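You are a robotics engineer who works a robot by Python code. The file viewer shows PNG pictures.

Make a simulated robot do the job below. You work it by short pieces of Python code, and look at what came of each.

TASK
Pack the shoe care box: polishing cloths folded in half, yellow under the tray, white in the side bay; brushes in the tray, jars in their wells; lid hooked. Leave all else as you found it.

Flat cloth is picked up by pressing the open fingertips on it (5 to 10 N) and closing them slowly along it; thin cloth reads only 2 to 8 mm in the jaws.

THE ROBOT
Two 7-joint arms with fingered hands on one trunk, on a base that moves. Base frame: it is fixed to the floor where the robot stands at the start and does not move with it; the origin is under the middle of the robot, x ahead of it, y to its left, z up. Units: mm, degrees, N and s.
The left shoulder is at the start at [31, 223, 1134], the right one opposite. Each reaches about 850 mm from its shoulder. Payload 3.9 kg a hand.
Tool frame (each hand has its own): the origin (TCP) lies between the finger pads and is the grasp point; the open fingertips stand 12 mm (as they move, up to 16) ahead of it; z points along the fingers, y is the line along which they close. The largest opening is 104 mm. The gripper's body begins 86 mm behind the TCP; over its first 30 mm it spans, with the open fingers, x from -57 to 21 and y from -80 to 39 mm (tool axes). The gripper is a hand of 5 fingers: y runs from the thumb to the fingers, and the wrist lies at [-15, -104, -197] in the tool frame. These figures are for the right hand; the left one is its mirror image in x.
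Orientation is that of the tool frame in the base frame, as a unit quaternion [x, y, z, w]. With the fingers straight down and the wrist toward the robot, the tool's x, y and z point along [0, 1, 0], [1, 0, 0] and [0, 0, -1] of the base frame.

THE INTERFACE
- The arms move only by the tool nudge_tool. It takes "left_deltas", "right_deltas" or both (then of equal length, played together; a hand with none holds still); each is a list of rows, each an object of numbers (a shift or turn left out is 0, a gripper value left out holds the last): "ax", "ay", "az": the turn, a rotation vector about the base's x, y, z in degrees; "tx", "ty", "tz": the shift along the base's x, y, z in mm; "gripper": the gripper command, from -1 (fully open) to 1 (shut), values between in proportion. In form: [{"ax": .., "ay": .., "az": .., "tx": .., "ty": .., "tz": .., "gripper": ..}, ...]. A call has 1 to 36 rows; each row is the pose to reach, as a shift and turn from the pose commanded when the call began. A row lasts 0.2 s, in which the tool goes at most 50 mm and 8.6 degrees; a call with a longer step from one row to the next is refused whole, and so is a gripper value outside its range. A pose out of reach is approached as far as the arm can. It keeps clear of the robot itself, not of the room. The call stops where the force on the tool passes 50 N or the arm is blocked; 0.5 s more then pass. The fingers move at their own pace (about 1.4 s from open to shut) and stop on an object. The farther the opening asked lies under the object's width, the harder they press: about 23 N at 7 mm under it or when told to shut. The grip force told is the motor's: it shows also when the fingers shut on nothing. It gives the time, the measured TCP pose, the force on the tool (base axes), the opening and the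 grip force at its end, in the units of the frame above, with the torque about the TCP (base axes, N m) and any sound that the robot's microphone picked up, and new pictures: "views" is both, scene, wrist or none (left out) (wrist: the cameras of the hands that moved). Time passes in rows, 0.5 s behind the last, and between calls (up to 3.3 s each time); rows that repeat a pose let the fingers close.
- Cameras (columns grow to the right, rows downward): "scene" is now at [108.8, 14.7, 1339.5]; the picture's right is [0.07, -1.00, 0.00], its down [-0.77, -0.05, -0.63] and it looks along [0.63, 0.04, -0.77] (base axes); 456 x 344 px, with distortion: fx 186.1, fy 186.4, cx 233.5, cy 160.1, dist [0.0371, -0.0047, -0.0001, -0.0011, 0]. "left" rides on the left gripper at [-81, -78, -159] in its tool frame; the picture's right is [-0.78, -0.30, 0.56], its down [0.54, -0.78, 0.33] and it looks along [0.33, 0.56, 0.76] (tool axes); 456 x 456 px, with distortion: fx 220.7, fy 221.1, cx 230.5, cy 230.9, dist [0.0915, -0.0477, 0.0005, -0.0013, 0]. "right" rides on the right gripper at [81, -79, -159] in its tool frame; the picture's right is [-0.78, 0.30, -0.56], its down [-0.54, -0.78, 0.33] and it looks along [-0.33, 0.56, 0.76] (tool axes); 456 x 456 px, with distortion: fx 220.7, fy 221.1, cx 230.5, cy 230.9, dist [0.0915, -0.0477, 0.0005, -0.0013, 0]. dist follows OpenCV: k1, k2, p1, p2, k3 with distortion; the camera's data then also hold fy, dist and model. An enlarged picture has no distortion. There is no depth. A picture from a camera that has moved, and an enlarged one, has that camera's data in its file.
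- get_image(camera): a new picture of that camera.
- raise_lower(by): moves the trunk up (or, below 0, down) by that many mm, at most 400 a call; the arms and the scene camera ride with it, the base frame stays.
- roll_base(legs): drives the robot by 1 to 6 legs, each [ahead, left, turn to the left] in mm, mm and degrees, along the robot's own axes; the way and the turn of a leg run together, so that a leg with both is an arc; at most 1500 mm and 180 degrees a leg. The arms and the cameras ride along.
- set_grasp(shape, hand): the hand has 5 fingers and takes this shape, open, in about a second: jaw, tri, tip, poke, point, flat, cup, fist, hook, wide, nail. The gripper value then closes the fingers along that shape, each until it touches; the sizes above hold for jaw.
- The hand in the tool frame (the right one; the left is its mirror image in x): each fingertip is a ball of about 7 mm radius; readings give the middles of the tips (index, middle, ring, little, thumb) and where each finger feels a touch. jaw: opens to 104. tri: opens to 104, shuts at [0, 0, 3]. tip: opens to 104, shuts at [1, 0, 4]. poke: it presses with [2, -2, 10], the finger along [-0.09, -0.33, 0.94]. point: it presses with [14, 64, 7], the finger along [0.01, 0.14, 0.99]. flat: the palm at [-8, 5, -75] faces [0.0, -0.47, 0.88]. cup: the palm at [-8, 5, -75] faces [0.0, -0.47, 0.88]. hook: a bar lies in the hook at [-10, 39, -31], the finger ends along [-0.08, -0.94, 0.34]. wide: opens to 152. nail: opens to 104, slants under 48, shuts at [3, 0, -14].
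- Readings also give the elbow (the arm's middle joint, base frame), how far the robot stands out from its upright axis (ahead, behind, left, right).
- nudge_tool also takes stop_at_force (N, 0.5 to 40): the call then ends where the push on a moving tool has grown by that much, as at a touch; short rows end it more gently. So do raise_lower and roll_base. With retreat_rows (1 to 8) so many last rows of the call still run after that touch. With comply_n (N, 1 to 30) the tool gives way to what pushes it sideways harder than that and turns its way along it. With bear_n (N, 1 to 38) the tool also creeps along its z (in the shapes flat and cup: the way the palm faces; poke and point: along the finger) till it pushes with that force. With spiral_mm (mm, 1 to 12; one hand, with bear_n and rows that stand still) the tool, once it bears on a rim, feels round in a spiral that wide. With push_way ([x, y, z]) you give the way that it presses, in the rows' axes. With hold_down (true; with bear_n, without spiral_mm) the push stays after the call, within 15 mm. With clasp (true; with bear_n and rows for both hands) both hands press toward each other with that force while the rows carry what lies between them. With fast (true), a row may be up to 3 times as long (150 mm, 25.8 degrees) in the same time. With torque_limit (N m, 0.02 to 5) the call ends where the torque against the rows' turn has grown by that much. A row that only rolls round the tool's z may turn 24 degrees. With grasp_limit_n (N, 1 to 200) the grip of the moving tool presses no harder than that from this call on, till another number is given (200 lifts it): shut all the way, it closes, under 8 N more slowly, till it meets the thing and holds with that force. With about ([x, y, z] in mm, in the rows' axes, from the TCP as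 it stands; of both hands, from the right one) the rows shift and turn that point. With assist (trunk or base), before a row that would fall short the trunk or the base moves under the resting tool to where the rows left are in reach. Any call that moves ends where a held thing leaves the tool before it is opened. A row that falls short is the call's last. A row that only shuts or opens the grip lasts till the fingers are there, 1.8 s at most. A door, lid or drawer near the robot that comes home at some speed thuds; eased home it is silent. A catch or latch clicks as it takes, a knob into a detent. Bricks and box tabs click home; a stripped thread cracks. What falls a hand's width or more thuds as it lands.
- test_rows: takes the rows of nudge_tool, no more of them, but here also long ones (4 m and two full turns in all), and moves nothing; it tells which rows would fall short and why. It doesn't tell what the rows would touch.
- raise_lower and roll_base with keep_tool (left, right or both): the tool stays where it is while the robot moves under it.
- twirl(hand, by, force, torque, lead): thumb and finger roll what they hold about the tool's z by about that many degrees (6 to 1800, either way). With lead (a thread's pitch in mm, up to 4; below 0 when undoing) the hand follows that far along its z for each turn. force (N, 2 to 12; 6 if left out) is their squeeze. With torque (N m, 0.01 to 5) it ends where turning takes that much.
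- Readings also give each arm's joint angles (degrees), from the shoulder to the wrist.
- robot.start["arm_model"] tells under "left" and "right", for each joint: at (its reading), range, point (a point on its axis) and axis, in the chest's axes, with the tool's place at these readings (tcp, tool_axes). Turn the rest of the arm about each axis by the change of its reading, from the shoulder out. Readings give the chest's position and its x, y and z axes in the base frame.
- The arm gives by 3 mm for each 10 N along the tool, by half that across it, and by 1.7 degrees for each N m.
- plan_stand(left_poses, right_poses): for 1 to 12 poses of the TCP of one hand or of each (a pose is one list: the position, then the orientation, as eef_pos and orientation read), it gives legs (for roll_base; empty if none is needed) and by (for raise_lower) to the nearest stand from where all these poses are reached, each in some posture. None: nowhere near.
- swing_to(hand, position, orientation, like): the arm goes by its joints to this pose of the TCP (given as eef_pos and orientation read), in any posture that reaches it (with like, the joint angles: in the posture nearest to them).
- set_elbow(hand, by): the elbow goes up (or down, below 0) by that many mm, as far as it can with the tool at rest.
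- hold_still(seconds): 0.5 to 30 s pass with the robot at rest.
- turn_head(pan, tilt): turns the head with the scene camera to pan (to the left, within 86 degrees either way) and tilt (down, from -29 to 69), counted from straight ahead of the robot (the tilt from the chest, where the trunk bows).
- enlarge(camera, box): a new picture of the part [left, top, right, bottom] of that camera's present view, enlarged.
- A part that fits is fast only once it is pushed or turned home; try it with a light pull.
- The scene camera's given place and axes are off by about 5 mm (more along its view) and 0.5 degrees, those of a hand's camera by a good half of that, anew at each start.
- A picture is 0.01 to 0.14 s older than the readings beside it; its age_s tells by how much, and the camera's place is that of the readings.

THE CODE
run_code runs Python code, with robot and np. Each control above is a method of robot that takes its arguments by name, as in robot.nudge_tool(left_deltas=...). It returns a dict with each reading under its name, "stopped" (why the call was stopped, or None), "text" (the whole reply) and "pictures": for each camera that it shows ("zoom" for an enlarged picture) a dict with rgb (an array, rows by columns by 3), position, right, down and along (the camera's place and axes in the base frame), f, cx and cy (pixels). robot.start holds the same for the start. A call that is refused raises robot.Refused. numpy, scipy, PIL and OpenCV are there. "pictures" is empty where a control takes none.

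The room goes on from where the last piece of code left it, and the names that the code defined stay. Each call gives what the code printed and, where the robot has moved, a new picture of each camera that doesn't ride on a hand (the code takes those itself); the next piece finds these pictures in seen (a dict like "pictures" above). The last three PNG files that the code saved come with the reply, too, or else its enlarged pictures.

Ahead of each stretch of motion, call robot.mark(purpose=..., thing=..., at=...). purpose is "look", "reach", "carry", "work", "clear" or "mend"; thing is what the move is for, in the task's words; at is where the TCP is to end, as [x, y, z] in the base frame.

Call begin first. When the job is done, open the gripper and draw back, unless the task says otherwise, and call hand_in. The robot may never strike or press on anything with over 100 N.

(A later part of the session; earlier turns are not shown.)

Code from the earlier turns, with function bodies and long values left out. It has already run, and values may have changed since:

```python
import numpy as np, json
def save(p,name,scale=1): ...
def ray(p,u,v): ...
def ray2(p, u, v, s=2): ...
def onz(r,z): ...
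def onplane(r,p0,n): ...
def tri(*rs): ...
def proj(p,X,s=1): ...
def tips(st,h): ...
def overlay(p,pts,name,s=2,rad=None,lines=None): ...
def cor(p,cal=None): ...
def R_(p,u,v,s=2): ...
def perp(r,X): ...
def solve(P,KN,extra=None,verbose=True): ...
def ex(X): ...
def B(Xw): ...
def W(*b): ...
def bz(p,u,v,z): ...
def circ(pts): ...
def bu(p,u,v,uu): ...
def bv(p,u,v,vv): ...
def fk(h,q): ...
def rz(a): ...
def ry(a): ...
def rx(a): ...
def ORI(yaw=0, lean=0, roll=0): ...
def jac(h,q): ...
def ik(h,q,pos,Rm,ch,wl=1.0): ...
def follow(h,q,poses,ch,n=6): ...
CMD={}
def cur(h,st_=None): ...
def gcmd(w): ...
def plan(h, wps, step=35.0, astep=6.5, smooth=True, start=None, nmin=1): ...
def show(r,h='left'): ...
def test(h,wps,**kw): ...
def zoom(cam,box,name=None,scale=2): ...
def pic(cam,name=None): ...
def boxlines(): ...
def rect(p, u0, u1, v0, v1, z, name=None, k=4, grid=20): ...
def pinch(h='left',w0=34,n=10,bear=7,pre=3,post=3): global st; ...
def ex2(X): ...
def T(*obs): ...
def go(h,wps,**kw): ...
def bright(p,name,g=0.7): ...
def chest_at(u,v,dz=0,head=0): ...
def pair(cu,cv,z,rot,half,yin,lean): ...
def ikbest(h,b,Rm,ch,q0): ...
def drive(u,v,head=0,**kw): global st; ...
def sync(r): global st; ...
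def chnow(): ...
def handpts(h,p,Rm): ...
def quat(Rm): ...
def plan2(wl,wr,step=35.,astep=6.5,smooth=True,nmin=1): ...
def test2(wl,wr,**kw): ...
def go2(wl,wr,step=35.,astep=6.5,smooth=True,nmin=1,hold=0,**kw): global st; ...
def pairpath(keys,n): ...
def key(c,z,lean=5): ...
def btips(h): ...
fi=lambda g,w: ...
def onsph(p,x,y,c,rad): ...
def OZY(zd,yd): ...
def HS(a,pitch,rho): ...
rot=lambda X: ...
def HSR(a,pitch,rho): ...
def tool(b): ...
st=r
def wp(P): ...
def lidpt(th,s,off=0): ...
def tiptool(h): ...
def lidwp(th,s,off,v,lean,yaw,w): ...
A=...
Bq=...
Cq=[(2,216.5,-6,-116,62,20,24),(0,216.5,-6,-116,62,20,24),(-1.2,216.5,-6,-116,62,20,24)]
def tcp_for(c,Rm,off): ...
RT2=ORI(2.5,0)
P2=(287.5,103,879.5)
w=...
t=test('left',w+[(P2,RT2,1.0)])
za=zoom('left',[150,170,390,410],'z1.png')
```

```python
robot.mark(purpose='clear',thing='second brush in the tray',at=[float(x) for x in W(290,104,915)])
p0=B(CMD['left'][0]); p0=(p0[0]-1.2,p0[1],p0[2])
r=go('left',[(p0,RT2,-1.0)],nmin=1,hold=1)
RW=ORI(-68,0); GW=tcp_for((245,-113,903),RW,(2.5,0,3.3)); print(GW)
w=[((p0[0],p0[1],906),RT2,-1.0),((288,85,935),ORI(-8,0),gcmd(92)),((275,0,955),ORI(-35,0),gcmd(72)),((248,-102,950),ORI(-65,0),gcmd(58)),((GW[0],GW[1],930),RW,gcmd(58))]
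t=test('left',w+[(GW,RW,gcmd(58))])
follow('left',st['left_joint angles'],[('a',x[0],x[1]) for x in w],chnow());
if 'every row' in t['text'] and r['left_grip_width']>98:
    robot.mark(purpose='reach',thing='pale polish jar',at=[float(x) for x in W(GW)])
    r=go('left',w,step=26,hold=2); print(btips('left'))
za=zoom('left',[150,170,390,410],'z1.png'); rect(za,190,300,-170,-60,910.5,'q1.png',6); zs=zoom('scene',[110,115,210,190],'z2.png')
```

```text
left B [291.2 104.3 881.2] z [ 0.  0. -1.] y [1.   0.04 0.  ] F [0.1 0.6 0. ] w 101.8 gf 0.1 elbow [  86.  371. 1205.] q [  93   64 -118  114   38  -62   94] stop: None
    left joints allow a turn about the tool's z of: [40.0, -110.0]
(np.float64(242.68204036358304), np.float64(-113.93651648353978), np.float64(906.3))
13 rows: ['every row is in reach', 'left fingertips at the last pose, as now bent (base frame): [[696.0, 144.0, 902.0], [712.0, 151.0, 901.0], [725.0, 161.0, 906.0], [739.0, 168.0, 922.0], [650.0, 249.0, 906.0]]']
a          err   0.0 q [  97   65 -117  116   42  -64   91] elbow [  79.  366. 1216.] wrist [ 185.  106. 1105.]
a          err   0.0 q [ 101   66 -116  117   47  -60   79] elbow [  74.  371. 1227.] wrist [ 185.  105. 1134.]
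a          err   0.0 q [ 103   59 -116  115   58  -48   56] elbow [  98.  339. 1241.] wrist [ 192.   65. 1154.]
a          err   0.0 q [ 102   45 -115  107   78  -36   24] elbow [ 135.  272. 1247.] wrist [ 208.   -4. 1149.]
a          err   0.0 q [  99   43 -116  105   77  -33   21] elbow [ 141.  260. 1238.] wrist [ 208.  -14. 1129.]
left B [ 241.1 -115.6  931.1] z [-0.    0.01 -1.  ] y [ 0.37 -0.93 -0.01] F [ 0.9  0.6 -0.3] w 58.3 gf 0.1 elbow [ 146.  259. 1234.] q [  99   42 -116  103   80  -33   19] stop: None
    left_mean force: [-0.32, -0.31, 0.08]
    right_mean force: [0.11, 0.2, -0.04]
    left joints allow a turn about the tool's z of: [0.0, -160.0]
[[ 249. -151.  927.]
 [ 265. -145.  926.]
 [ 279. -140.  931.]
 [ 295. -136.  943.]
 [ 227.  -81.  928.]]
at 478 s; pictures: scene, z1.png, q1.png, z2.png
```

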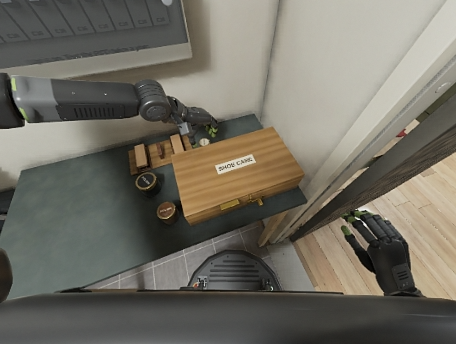

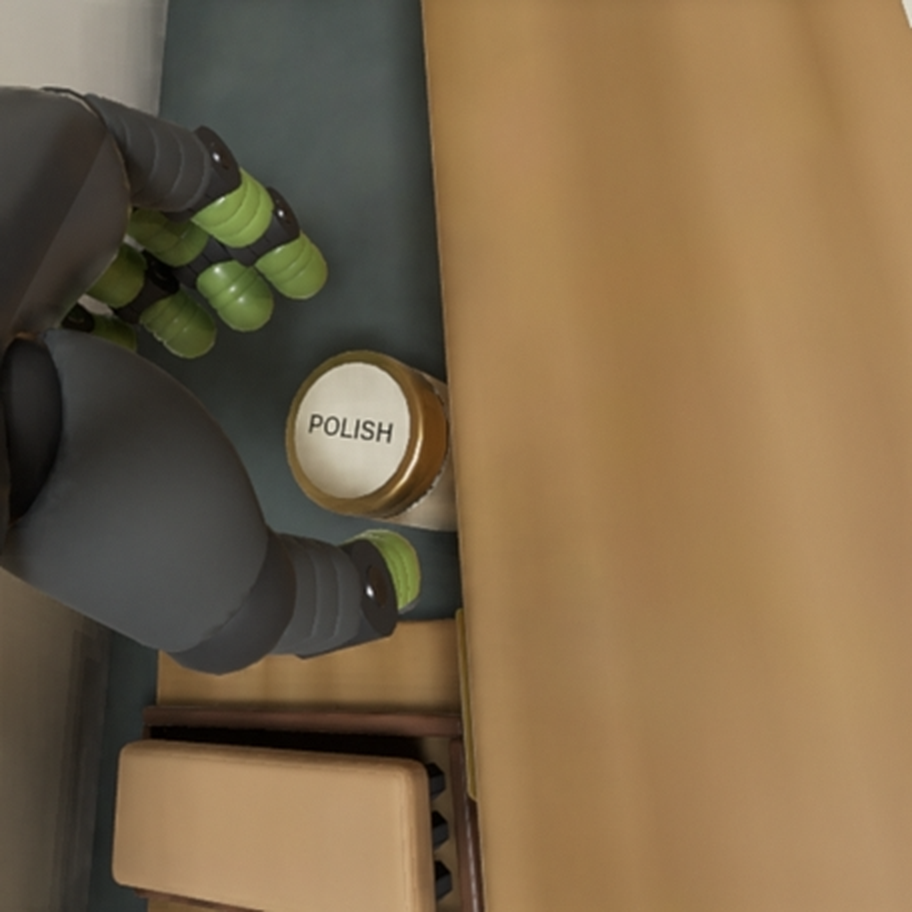

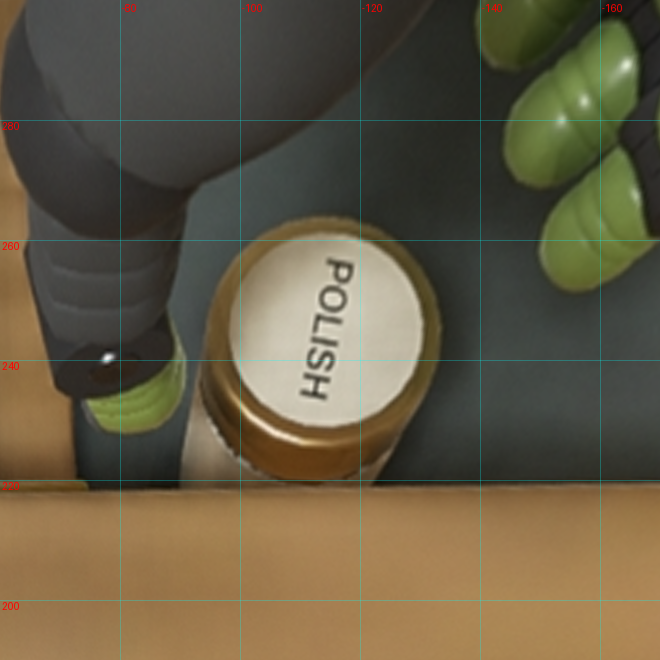

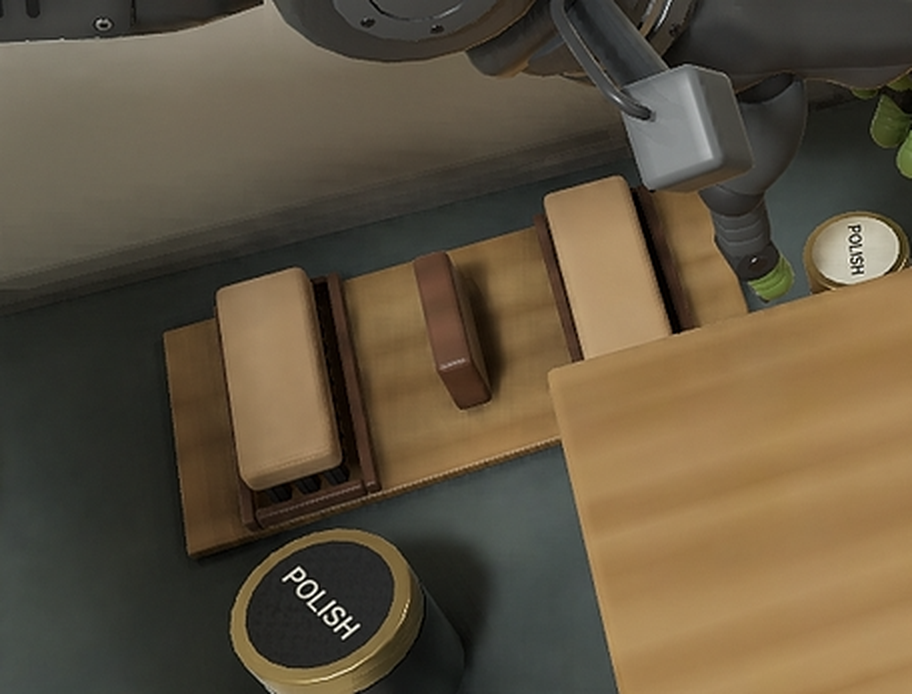

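```python
GW=tcp_for((245,-114,903),RW,(2.5,0,3.3))
r=go('left',[(GW,RW,gcmd(58))],step=9,hold=1)
if np.linalg.norm(r['left_contact_force'])<2.5:
    r=go('left',[(GW,RW,1.0)],nmin=1,hold=3,grasp_limit_n=14); print(btips('left'))
za=zoom('left',[170,190,370,390],'z1.png')
ch3=chest_at(-303,103,70,-20)
# right arm from the third stand: approach to the tab and the whole opening arc
opn=[lidwp(*a) for a in (Cq[::-1]+Bq[::-1]+A[::-1])]
follow('right',st['right_joint angles'],[('pre',(-60,-125,940),ORI(20,62))]+[(str(a[0]),w[0],w[1]) for a,w in zip(Cq[::-1]+Bq[::-1]+A[::-1],opn)],ch3,n=4);
```

```text
left B [ 243.6 -114.6  905.5] z [ 0.  0. -1.] y [ 0.37 -0.93 -0.  ] F [-0.2 -0.5 -0.5] w 58.3 gf 0.0 elbow [ 149.  257. 1220.] q [  96   41 -116  101   76  -31   21] stop: None
    left joints allow a turn about the tool's z of: [0.0, -160.0]
left B [ 243.4 -114.6  905.3] z [ 0.  0. -1.] y [ 0.37 -0.93 -0.  ] F [ 0.   0.  -1.1] w 33.2 gf 13.6 elbow [ 146.  257. 1224.] q [  96   41 -116  102   75  -31   21] stop: None
    left_mean force: [0.05, -0.35, 0.33]
    left_touch: [[-3.8, 16.9, 4.4], [9.7, 17.1, 4.8], -, -, [0.6, -19.6, 3.1]]
    right_mean force: [-0.19, 0.07, -0.14]
    left joints allow a turn about the tool's z of: [0.0, -160.0]
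[[ 246. -138.  902.]
 [ 262. -133.  901.]
 [ 276. -121.  906.]
 [ 291. -118.  917.]
 [ 234.  -90.  902.]]
pre        err   0.0 q [  54   72 -119  131 -102  -59  139] elbow [-377. -434. 1122.] wrist [-260. -224.  938.]
-1.2       err   0.0 q [  57   65 -114  127  -92  -56  136] elbow [-336. -430. 1104.] wrist [-205. -213.  939.]
0          err   0.0 q [  57   65 -114  128  -92  -55  136] elbow [-338. -431. 1106.] wrist [-205. -213.  943.]
2          err   0.0 q [  58   66 -114  129  -91  -54  136] elbow [-340. -432. 1110.] wrist [-205. -213.  951.]
6          err   0.0 q [  60   68 -113  133  -88  -52  134] elbow [-346. -435. 1119.] wrist [-204. -213.  970.]
12         err   0.0 q [  63   70 -111  136  -82  -49  131] elbow [-352. -437. 1131.] wrist [-201. -213.  996.]
18         err   0.0 q [  67   71 -110  140  -73  -45  126] elbow [-354. -440. 1142.] wrist [-192. -212. 1025.]
25         err   0.0 q [  73   71 -108  142  -60  -41  119] elbow [-348. -442. 1154.] wrist [-177. -212. 1056.]
32         err   0.0 q [  81   69 -107  142  -42  -38  111] elbow [-331. -443. 1168.] wrist [-156. -210. 1087.]
40         err   0.0 q [  91   66 -109  142  -23  -41  102] elbow [-305. -443. 1189.] wrist [-135. -201. 1120.]
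47         err   0.0 q [  99   64 -109  141   -7  -44   96] elbow [-293. -441. 1212.] wrist [-120. -201. 1151.]
55         err   0.0 q [ 109   62 -111  137    9  -44   90] elbow [-286. -438. 1240.] wrist [ -95. -209. 1185.]
62         err   0.0 q [ 114   59 -112  132   21  -44   86] elbow [-276. -433. 1262.] wrist [ -71. -216. 1209.]
70         err   0.0 q [ 119   55 -114  125   32  -44   81] elbow [-261. -424. 1282.] wrist [ -40. -223. 1232.]
77         err   0.0 q [ 122   51 -115  119   42  -43   77] elbow [-243. -414. 1299.] wrist [ -12. -225. 1248.]
85         err   0.0 q [ 123   46 -116  112   50  -40   71] elbow [-223. -401. 1312.] wrist [  20. -229. 1259.]
92         err   0.0 q [ 123   42 -117  105   56  -39   67] elbow [-204. -389. 1319.] wrist [  47. -229. 1263.]
100        err   0.0 q [ 121   38 -117   99   59  -37   64] elbow [-184. -378. 1320.] wrist [  74. -229. 1262.]
108        err   0.0 q [ 119   34 -117   93   61  -34   62] elbow [-165. -366. 1316.] wrist [  99. -229. 1256.]
at 480 s; pictures: scene, z1.png
```

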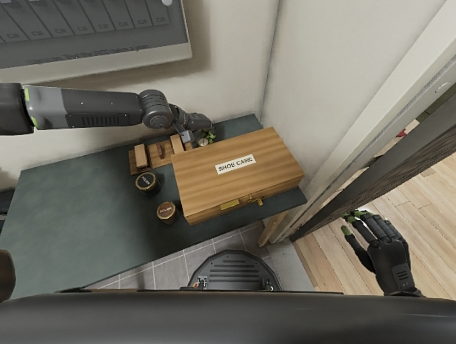

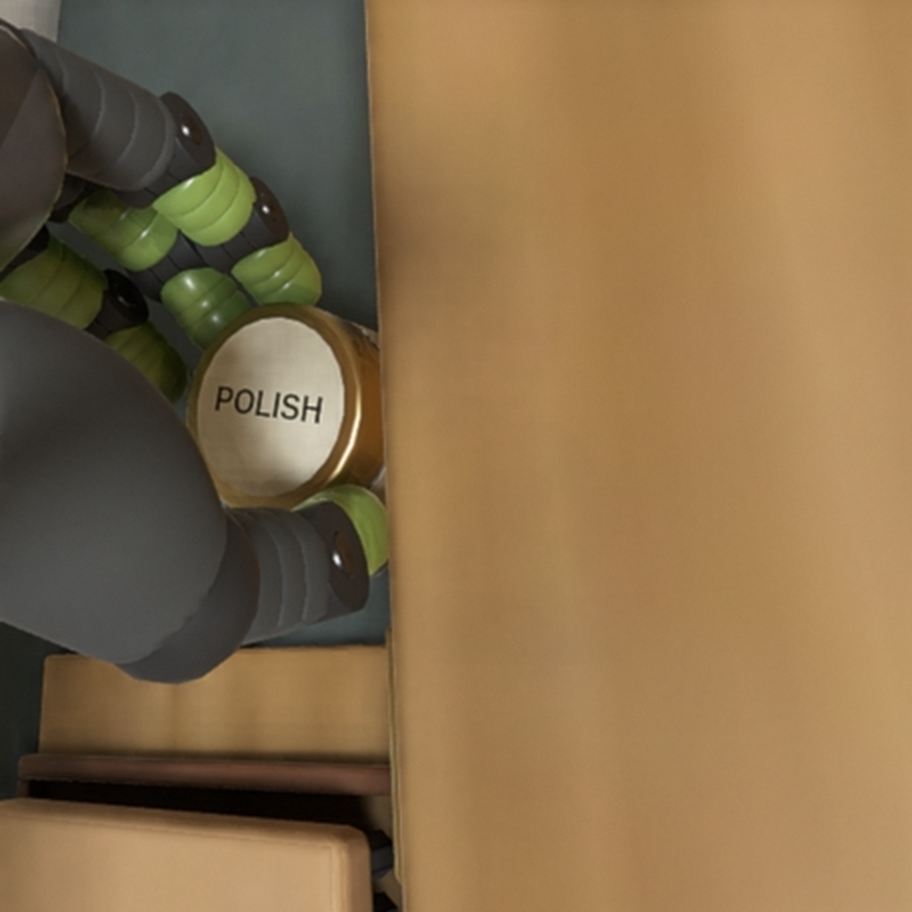

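```python
RWc=ORI(-55,0)
w=[((243.5,-114,935),ORI(-66,0),1.0),((236,-110,1000),RWc,1.0),((150,-66,1012),RWc,1.0)]
t=test('left',w)
follow('left',st['left_joint angles'],[('a',x[0],x[1]) for x in w],chnow());
if 'every row' in t['text']:
    robot.mark(purpose='carry',thing='pale polish jar',at=[float(x) for x in W(92,90,1012)])
    r=go('left',w,step=28)
    if not r['stopped']:
        drive(-317,108,-20)
ps=pic('scene','s.png'); pr_=pic('right','r.png')
```

```text
6 rows: ['every row is in reach', 'left fingertips at the last pose, as now bent (base frame): [[590.0, 213.0, 1009.0], [604.0, 223.0, 1009.0], [612.0, 238.0, 1013.0], [626.0, 247.0, 1025.0], [563.0, 254.0, 1010.0]]']
a          err   0.0 q [ 100   43 -115  105   75  -35   25] elbow [ 140.  261. 1239.] wrist [ 205.  -16. 1133.]
a          err   0.0 q [ 107   45 -112  112   72  -45   42] elbow [ 132.  269. 1271.] wrist [ 180.  -21. 1198.]
a          err   0.0 q [ 111   54 -112  133   64  -52   54] elbow [ 106.  319. 1273.] wrist [  94.   23. 1210.]
left B [ 149.4  -66.7 1014.4] z [ 0.   -0.01 -1.  ] y [ 0.58 -0.82  0.01] F [-0.2  0.9 -0.2] w 31.2 gf 14.2 elbow [ 108.  329. 1271.] q [ 110   54 -112  132   64  -52   54] stop: None
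    left_touch: [[-3.9, 18.0, 4.6], [9.8, 19.0, 3.8], -, -, [0.5, -18.5, 3.2]]
    left joints allow a turn about the tool's z of: [210.0, -120.0]
base [-305.6    83.05    0.  ] -20.05
left B [  99.9   65.1 1013.9] z [-0.   -0.01 -1.  ] y [ 0.58 -0.82  0.01] F [ 0.5 -0.2 -0.3] w 31.3 gf 14.6 elbow [  59.  458. 1270.] q [ 110   54 -112  132   65  -52   54] stop: stopped in leg 1: the robot was blocked (the scanner: something stands in an arm's way); the commanded pose is now the measured one
    left_touch: [[-3.8, 17.8, 3.4], [9.8, 18.0, 4.1], -, -, [0.4, -18.6, 2.8]]
    stops so far: 1
    stopped in leg 1: the robot was blocked (the scanner: something stands in an arm's way); the commanded pose is now the measured one
right B [-200.3 -241.7  946.6] z [ 0.88 -0.08 -0.47] y [ 0.47 -0.04  0.88] F [-0.9 -0.   0.7] w 27.1 gf 0.0 elbow [-465. -444. 1167.] q [  36   85 -130  133 -108  -90  133] stop: stopped in leg 1: the robot was blocked (the scanner: something stands in an arm's way); the commanded pose is now the measured one
    left_touch: [[-3.8, 17.8, 3.4], [9.8, 18.0, 4.1], -, -, [0.4, -18.6, 2.8]]
    stops so far: 1
    stopped in leg 1: the robot was blocked (the scanner: something stands in an arm's way); the commanded pose is now the measured one
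at 488 s; pictures: scene, s.png, r.png
```

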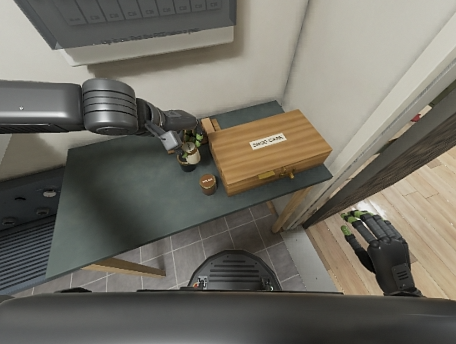

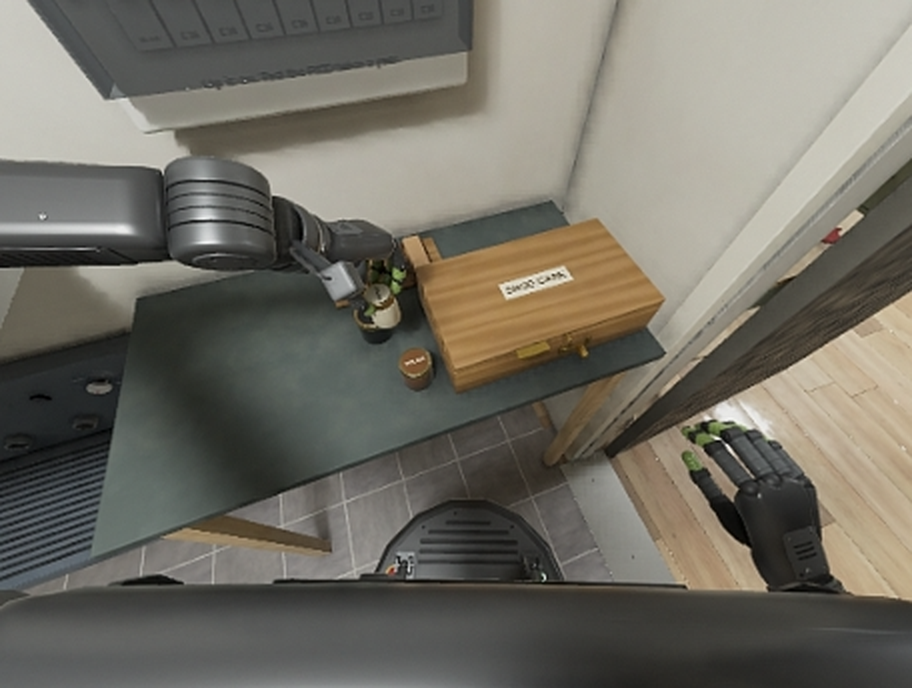

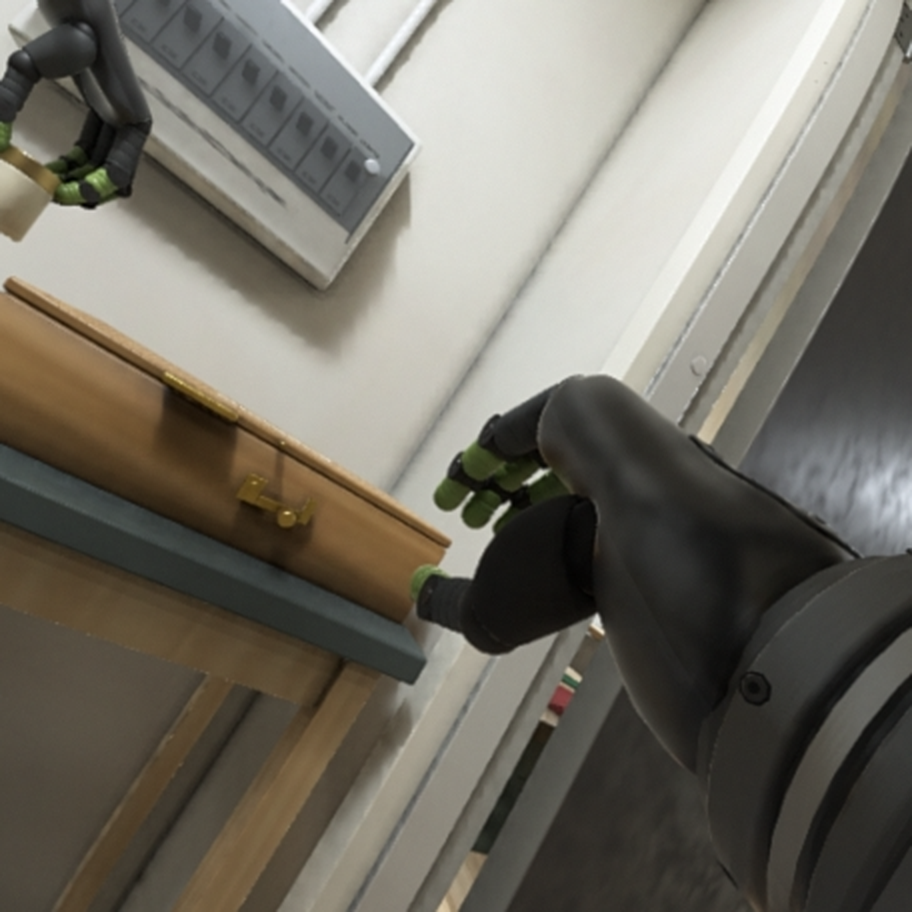

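```python
O1=[(-1.0,216.5,-6,-117,60,24,24),(3,216.5,-6,-117,59,25,22),(12,216.5,-6,-117,55,27,18),(25,216.5,-6,-117,47,28,15),(40,216.5,-6,-117,36,24,14),(52,216,-6,-117,27,17,14),(65,216,-6,-117,16,9,14),(78,216,-6,-117,6,3,14),(87,216,-6,-117,1,0,14),(92,216,-6,-117,-1,0,14)]
O2=[(90,216,-6,-117,0,0,16),(90.5,200,-13,-117,1,0,18),(91,188,-14,-122,2,0,18),(92,188,-14,-160,2,0,18),(95,186,-16,-200,3,0,20)]
O3=[(105,176.6,-25.6,-204,6,0,26),(112,168,-23,-204,9,0,30),(116,163,-21.6,-204,10,0,32),(116,163,-15,-204,10,0,32)]
w1=[lidwp(*a) for a in O1]; w2=[lidwp(*a) for a in O2]; w3=[lidwp(*a) for a in O3]
pre=(tuple(np.array(w1[0][0])+[-32,-12,0]),w1[0][1],w1[0][2])
print(np.round(pre[0]),np.round(w1[0][0]))
t=test('right',[pre]+w1+w2+w3)
follow('right',st['right_joint angles'],[('pre',pre[0],pre[1])]+[(str(a[0]),w[0],w[1]) for a,w in zip(O1+O2+O3,w1+w2+w3)],chnow(),n=4);
print([np.round(w[0]) for w in w1+w2+w3])
```

```text
[ -36. -126.  941.] [  -4. -114.  941.]
24 rows: ['every row is in reach', 'right fingertips at the last pose, as now bent (base frame): [[751.0, 117.0, 1093.0], [753.0, 100.0, 1093.0], [755.0, 83.0, 1097.0], [756.0, 68.0, 1109.0], [711.0, 107.0, 1087.0]]']
pre        err   0.0 q [  57   66 -117  128  -94  -52  138] elbow [-359. -456. 1114.] wrist [-229. -239.  947.]
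-1.0       err   0.0 q [  58   61 -115  126  -88  -51  136] elbow [-330. -450. 1103.] wrist [-197. -227.  947.]
3          err   0.0 q [  61   63 -114  128  -86  -47  135] elbow [-335. -454. 1114.] wrist [-195. -230.  965.]
12         err   0.0 q [  67   66 -112  134  -75  -39  131] elbow [-345. -461. 1138.] wrist [-186. -236. 1012.]
25         err   0.0 q [  85   67 -115  140  -43  -30  114] elbow [-336. -467. 1182.] wrist [-164. -236. 1087.]
40         err   0.0 q [ 115   57 -125  140   -1  -33  100] elbow [-290. -452. 1273.] wrist [-128. -217. 1173.]
52         err   0.0 q [ 131   43 -130  134   25  -35   98] elbow [-257. -411. 1357.] wrist [ -89. -191. 1234.]
65         err   0.0 q [ 143   27 -135  120   59  -29   87] elbow [-233. -337. 1432.] wrist [ -28. -164. 1290.]
78         err   0.0 q [ 139   19 -130  101   94  -36   59] elbow [-194. -306. 1430.] wrist [  44. -148. 1329.]
87         err   0.0 q [ 133   15 -126   88  105  -44   48] elbow [-162. -290. 1413.] wrist [  93. -142. 1344.]
92         err   0.0 q [ 130   12 -124   80  108  -48   42] elbow [-145. -282. 1400.] wrist [ 119. -142. 1348.]
90         err   0.0 q [ 131   13 -125   83  107  -46   45] elbow [-151. -286. 1405.] wrist [ 109. -142. 1346.]
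90.5       err   0.0 q [ 131   14 -127   87  103  -43   49] elbow [-153. -288. 1405.] wrist [ 101. -142. 1329.]
91         err   0.0 q [ 131   14 -129   88  101  -40   51] elbow [-153. -291. 1403.] wrist [  98. -147. 1315.]
92         err   0.0 q [ 130   18 -129   87  102  -40   45] elbow [-162. -313. 1394.] wrist [ 102. -185. 1315.]
95         err   0.0 q [ 128   22 -129   84  103  -40   39] elbow [-168. -333. 1380.] wrist [ 107. -225. 1312.]
105        err   0.0 q [ 125   21 -130   81  100  -36   39] elbow [-156. -329. 1370.] wrist [ 121. -229. 1297.]
112        err   0.0 q [ 123   19 -131   78   97  -32   42] elbow [-143. -322. 1360.] wrist [ 134. -229. 1279.]
116        err   0.0 q [ 121   18 -131   76   96  -30   42] elbow [-135. -318. 1353.] wrist [ 142. -229. 1269.]
116        err   0.0 q [ 120   17 -130   74   97  -30   41] elbow [-131. -316. 1348.] wrist [ 148. -229. 1266.]
[array([  -4., -114.,  941.]), array([  -5., -114.,  956.]), array([  -1., -114.,  987.]), array([  14., -113., 1032.]), array([  45., -113., 1078.]), array([  79., -113., 1108.]), array([ 122., -115., 1132.]), array([ 169., -116., 1147.]), array([ 203., -117., 1151.]), array([ 222., -117., 1151.]), array([ 215., -117., 1151.]), array([ 211., -117., 1136.]), array([ 211., -122., 1124.]), array([ 214., -160., 1124.]), array([ 223., -200., 1123.]), array([ 247., -204., 1115.]), array([ 269., -204., 1103.]), array([ 280., -204., 1095.]), array([ 286., -204., 1092.])]
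at 488 s; pictures: scene
```

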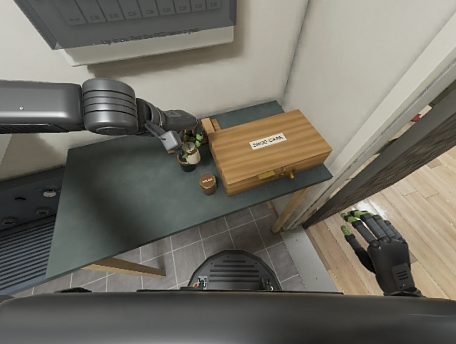

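```python
robot.mark(purpose='reach',thing='lid tab',at=[float(x) for x in W(w1[0][0])])
r=go('right',[pre],step=32)
r=go('right',[w1[0]],step=9,hold=1); print(btips('right'))
za=zoom('right',[160,220,280,340],'z1.png')
```

```text
right B [ -36.1 -126.   941.5] z [ 0.79  0.36 -0.5 ] y [0.45 0.2  0.87] F [ 0.1 -0.4 -0.1] w 27.1 gf 0.0 elbow [-368. -447. 1116.] q [  53   67 -114  129  -96  -51  138] stop: None
    left_touch: [[-4.2, 18.1, 3.7], [10.1, 17.8, 3.7], -, -, [0.0, -20.1, 3.5]]
    right joints allow a turn about the tool's z of: [70.0, -90.0]
    stops so far: 1
right B [  -3.5 -114.6  943.1] z [ 0.79  0.35 -0.5 ] y [0.46 0.21 0.86] F [-0.1  0.9  0.7] w 27.1 gf 0.1 elbow [-340. -440. 1101.] q [  54   62 -110  127  -89  -49  135] stop: None
    left_touch: [[-4.0, 17.9, 4.4], [10.0, 17.9, 3.3], -, -, [0.2, -19.8, 3.7]]
    right joints allow a turn about the tool's z of: [110.0, -100.0]
    stops so far: 1
[[   6. -104.  959.]
 [  14. -119.  959.]
 [  18. -137.  961.]
 [  15. -153.  969.]
 [ -11. -118.  923.]]
at 491 s; pictures: scene, z1.png
```

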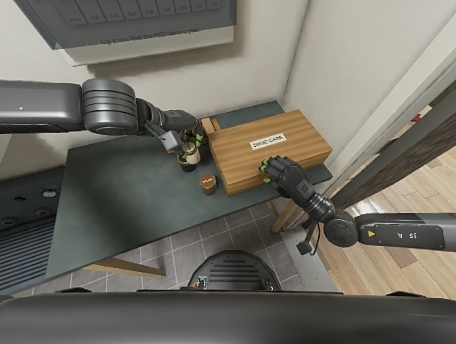

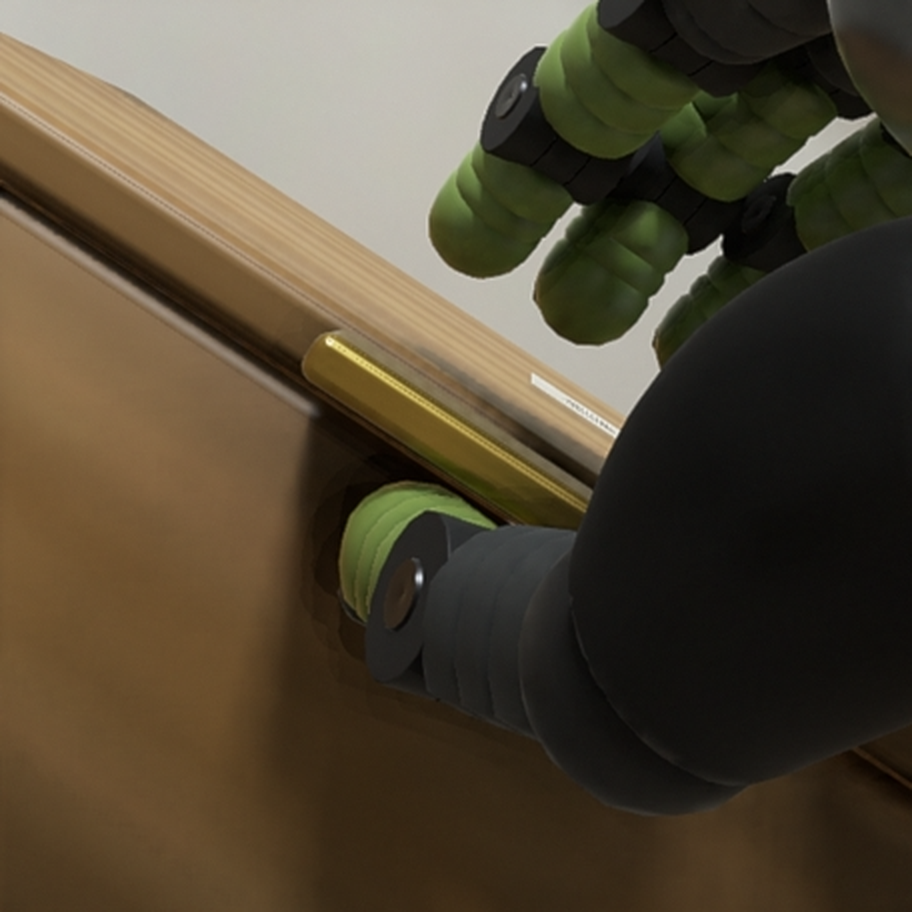

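```python
robot.mark(purpose='work',thing='open the lid again',at=[float(x) for x in W(w3[-2][0])])
O1f=[O1[0]]
for a,b in zip(O1[:-1],O1[1:]):
    n=max(1,int(round((b[0]-a[0])/4.5)))
    O1f+=[tuple(np.array(a)+(np.array(b)-np.array(a))*k/n) for k in range(1,n+1)]
w1f=[lidwp(*a) for a in O1f[1:]]
r=go('right',w1f,step=12,astep=4); print(btips('right'))
za=zoom('right',[140,170,320,350],'z1.png'); pl_=pic('left','l.png')
```

```text
right B [  45.4 -114.  1076. ] z [ 0.54  0.24 -0.81] y [0.74 0.32 0.59] F [-1.   0.3 -2.1] w 14.4 gf 0.0 elbow [-300. -453. 1250.] q [ 105   60 -116  141    4  -35   90] stop: stopped in row 14 (right hand): the held thing left the tool; the commanded pose is now the measured one
    left_touch: [[-4.2, 18.6, 3.9], [10.1, 17.5, 4.0], -, -, [0.6, -20.4, 2.6]]
    right_touch: [-, -, -, -, [-1.1, -14.1, 0.5]]
    right joints allow a turn about the tool's z of: [10.0, -290.0]
    stops so far: 1
    stopped in row 14 (right hand): the held thing left the tool; the commanded pose is now the measured one
[[  57. -103. 1081.]
 [  63. -118. 1081.]
 [  69. -135. 1086.]
 [  68. -149. 1095.]
 [  32. -120. 1061.]]
at 494 s; pictures: scene, z1.png, l.png
```

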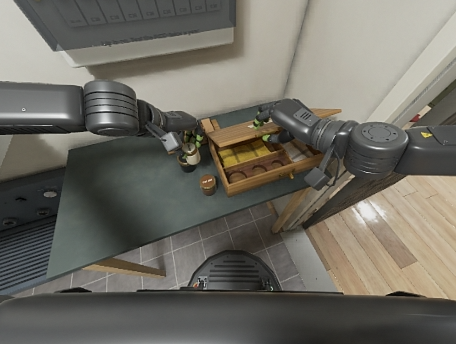

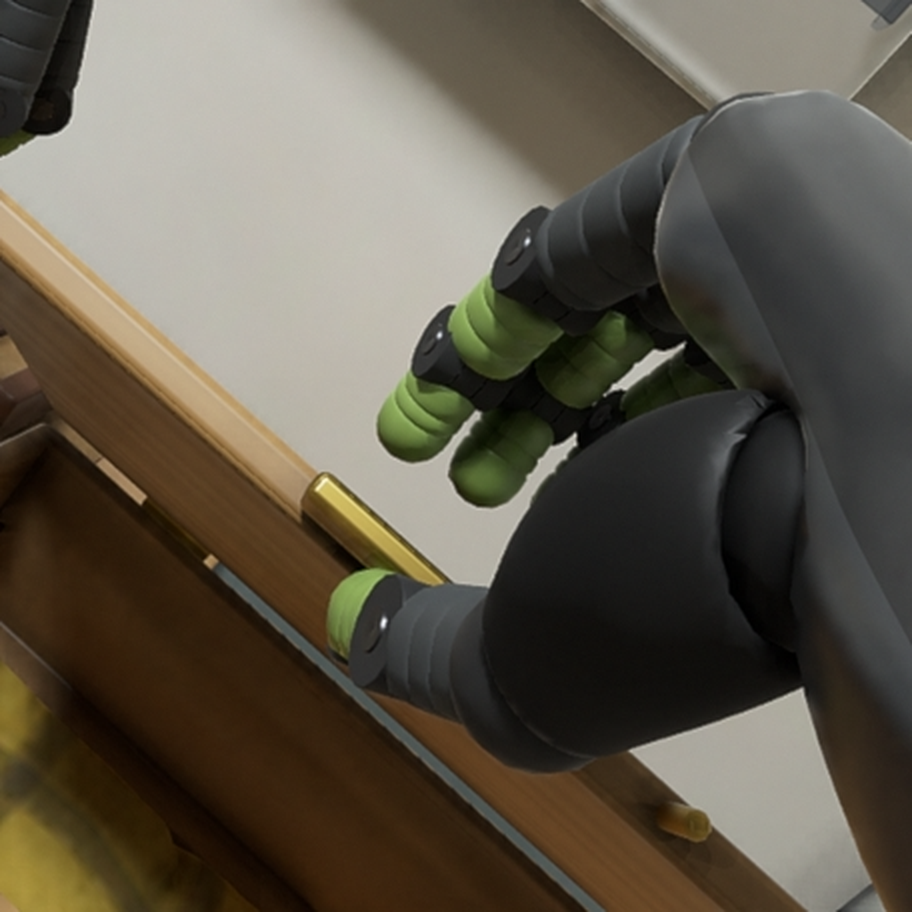

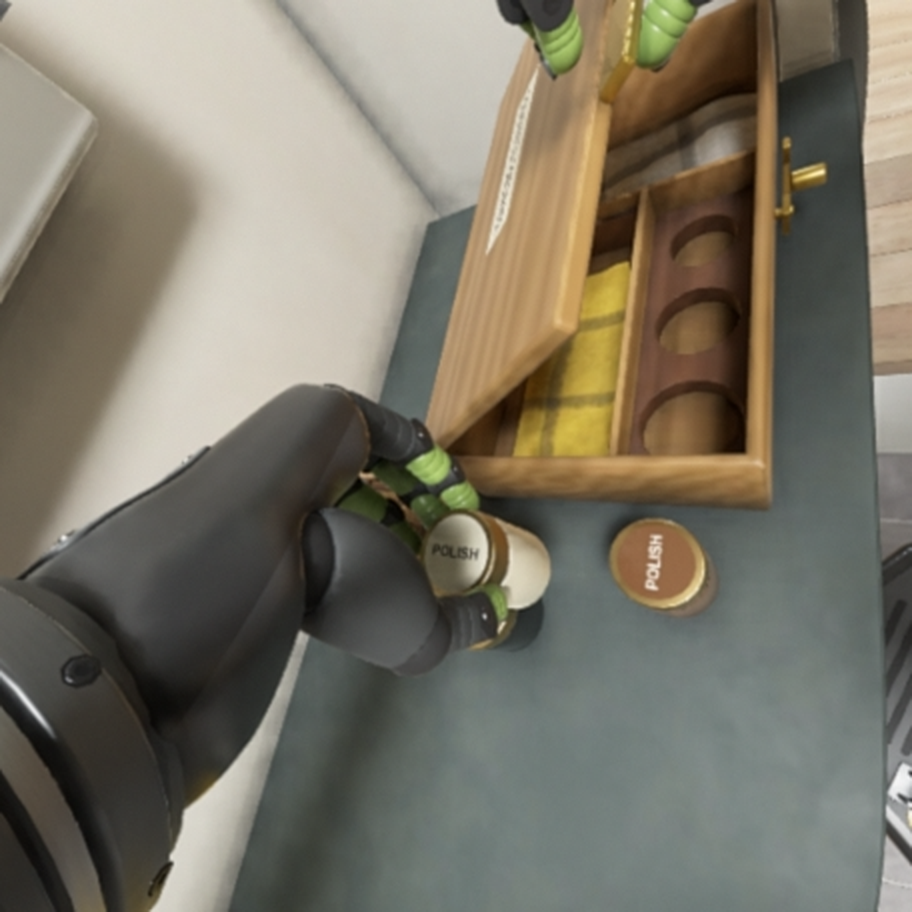

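```python
gk=gcmd(16)
w1g=[(w[0],w[1],gk) for a,w in zip(O1f[1:],w1f) if a[0]>42]
r=go('right',w1g,step=12,astep=4); print(btips('right'))
za=zoom('right',[140,170,320,350],'z1.png'); pl_=pic('left','l.png')
```

```text
right B [ 221.7 -115.4 1153.1] z [-0.02 -0.   -1.  ] y [ 1.    0.   -0.02] F [-0.  -0.1  0. ] w 15.1 gf 0.1 elbow [-139. -286. 1386.] q [ 126   15 -118   81  102  -53   44] stop: None
    left_touch: [[-4.3, 18.3, 3.9], [10.2, 17.6, 3.9], -, -, [0.4, -19.9, 2.8]]
    right joints allow a turn about the tool's z of: [90.0, -90.0]
    stops so far: 1
[[ 237. -110. 1148.]
 [ 236. -126. 1149.]
 [ 238. -143. 1153.]
 [ 239. -156. 1164.]
 [ 206. -115. 1150.]]
at 498 s; pictures: scene, z1.png, l.png
```

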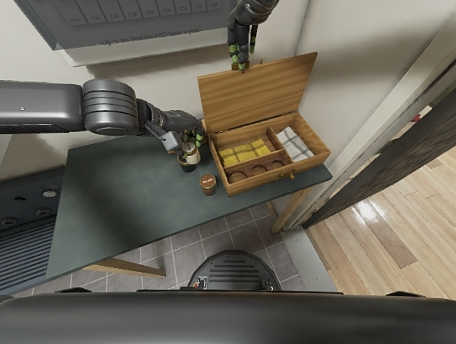

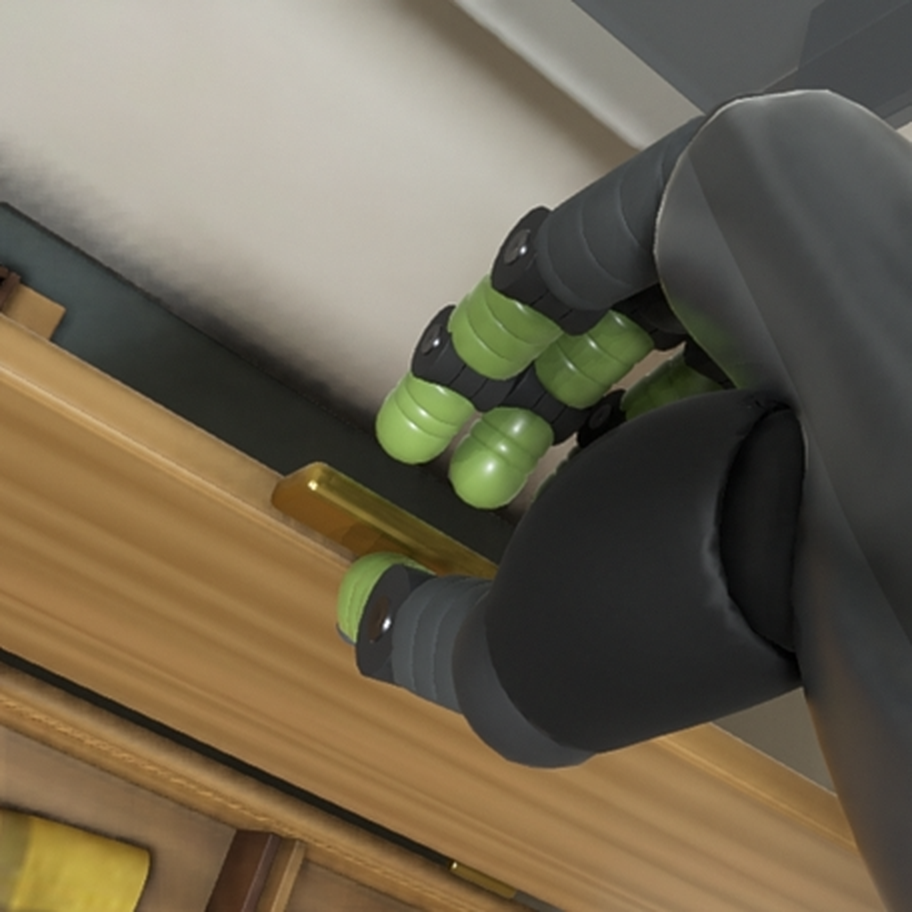

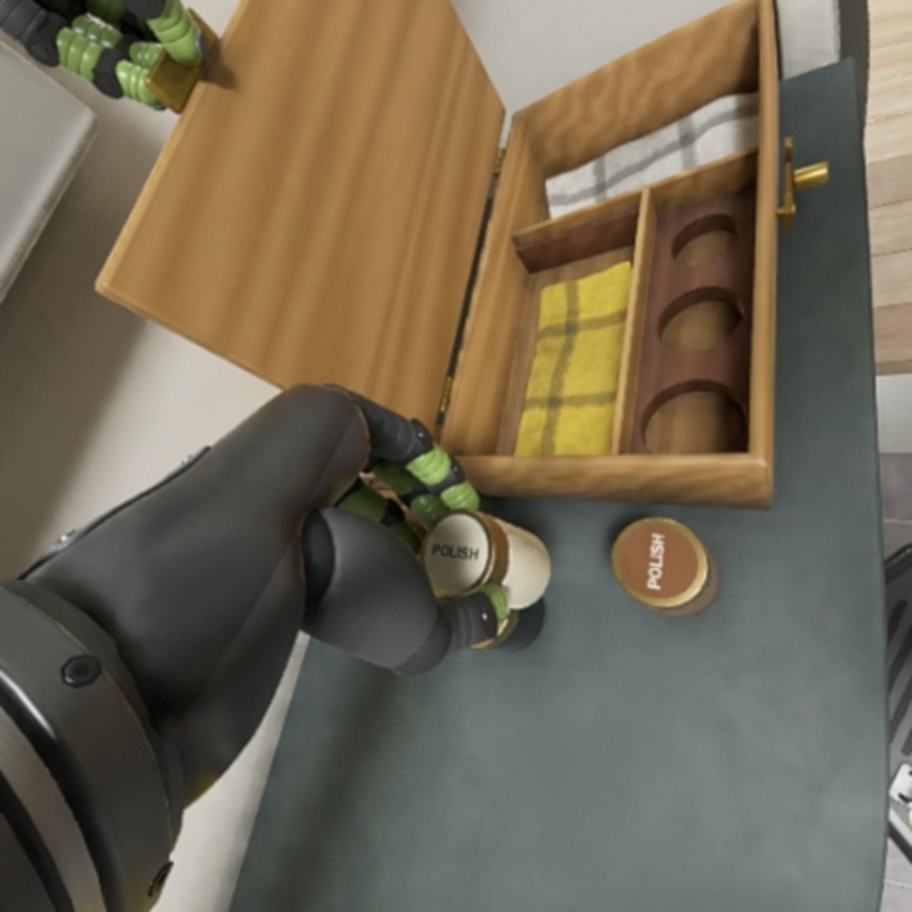

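```python
O2=[(91,212,-9,-116,0,0,19),(91.5,198,-12,-118,1,0,20),(92,188,-13,-128,2,0,20),(92,188,-13,-165,2,0,20),(94,186,-13,-200,3,0,20)]
O3=[(100,181,-14,-204,5,0,22),(106,176,-16,-204,7,0,26),(111,170,-18,-204,9,0,29)]
O4=[(114,166,-17,-204,10,0,30),(116,164,-13,-204,10,0,30)]
w2=[lidwp(*a) for a in O2+O3]; w4=[lidwp(*a) for a in O4]
t=test('right',w2+w4)
if 'every row' in t['text']:
    r=go('right',w2,step=12,astep=4); print(btips('right'))
    if not r['stopped'] and np.linalg.norm(r['right_contact_force'])<3:
        r=go('right',w4,step=4.5); print(btips('right'))
za=zoom('right',[140,170,320,350],'z1.png'); pl_=pic('left','l.png')
```

```text
6 rows: ['every row is in reach', 'right fingertips at the last pose, as now bent (base frame): [[745.0, 116.0, 1090.0], [747.0, 99.0, 1090.0], [749.0, 82.0, 1094.0], [749.0, 68.0, 1106.0], [715.0, 107.0, 1085.0]]']
right B [ 272.3 -204.2 1101.6] z [ 0.15  0.   -0.99] y [0.99 0.01 0.15] F [ 0.6 -0.3 -0.4] w 28.9 gf 0.0 elbow [-141. -325. 1350.] q [ 119   21 -124   78   92  -36   42] stop: None
    left_touch: [[-3.6, 18.7, 3.1], [10.1, 18.5, 4.0], -, -, [0.4, -19.7, 3.0]]
    right_touch: [-, -, -, [-43.9, 21.4, -17.7], -]
    right joints allow a turn about the tool's z of: [100.0, -70.0]
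    stops so far: 1
[[ 295. -198. 1101.]
 [ 295. -215. 1100.]
 [ 295. -232. 1105.]
 [ 295. -247. 1118.]
 [ 251. -205. 1095.]]
right B [ 284.3 -204.1 1093.2] z [ 0.18  0.   -0.98] y [ 0.98 -0.    0.18] F [ 1.6 -0.7 -1.1] w 30.4 gf 0.0 elbow [-132. -322. 1337.] q [ 118   20 -125   75   90  -34   44] stop: None
    left_touch: [[-4.3, 18.1, 3.4], [9.5, 18.3, 4.3], -, -, [0.3, -20.3, 2.9]]
    right_touch: [-, -, -, [-43.2, 21.8, -19.2], -]
    right joints allow a turn about the tool's z of: [100.0, -70.0]
    stops so far: 1
[[ 308. -198. 1093.]
 [ 307. -216. 1093.]
 [ 308. -232. 1097.]
 [ 307. -246. 1111.]
 [ 261. -204. 1086.]]
at 503 s; pictures: scene, z1.png, l.png
```

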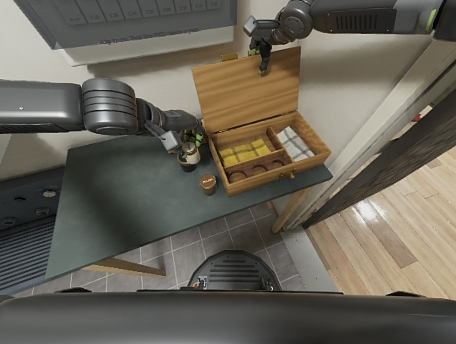

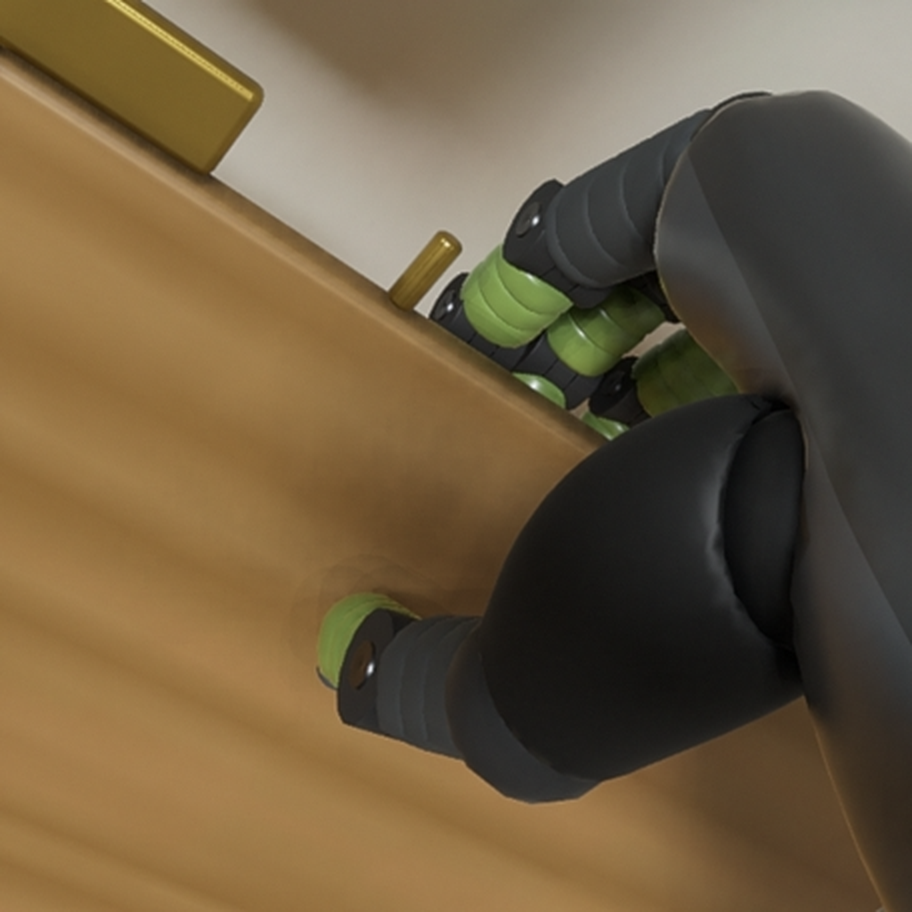

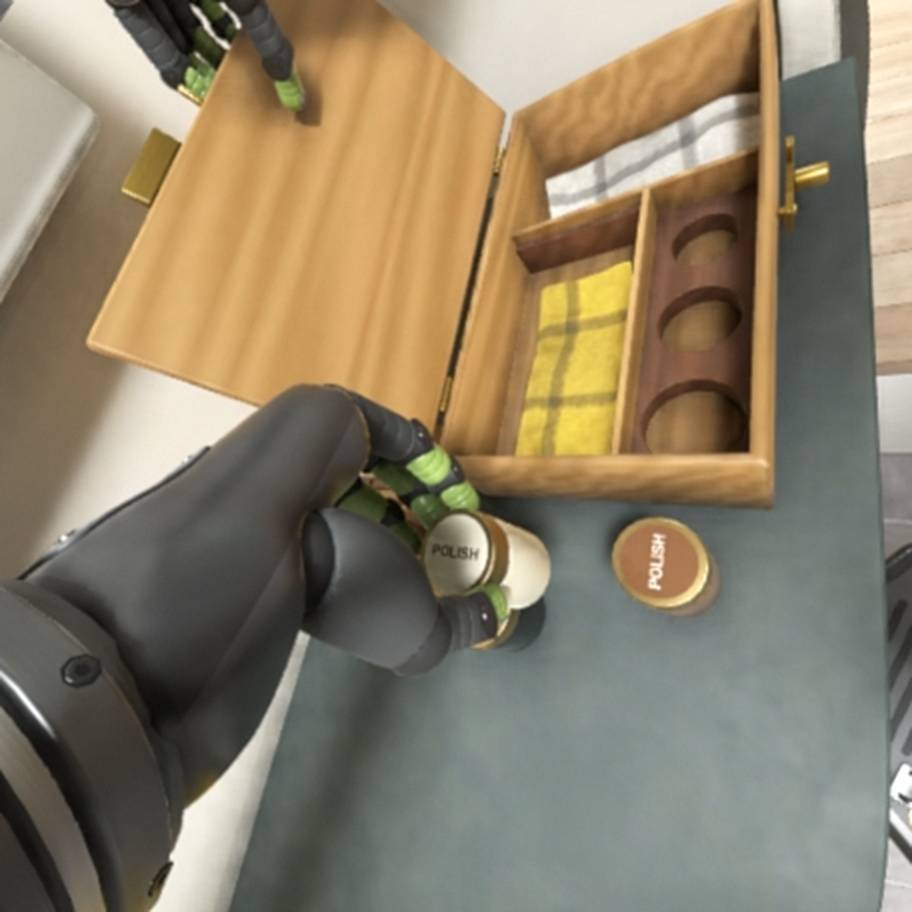

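```python
zw=zoom('left',[240,90,410,260],'z1.png'); rect(zw,-20,220,-250,20,874,'q1.png',4)
zs=zoom('scene',[195,125,315,215],'z2.png'); rect(zs,-20,220,-250,20,874,'q2.png',4)
```

```text
at 503 s; pictures: q1.png, z2.png, q2.png
```

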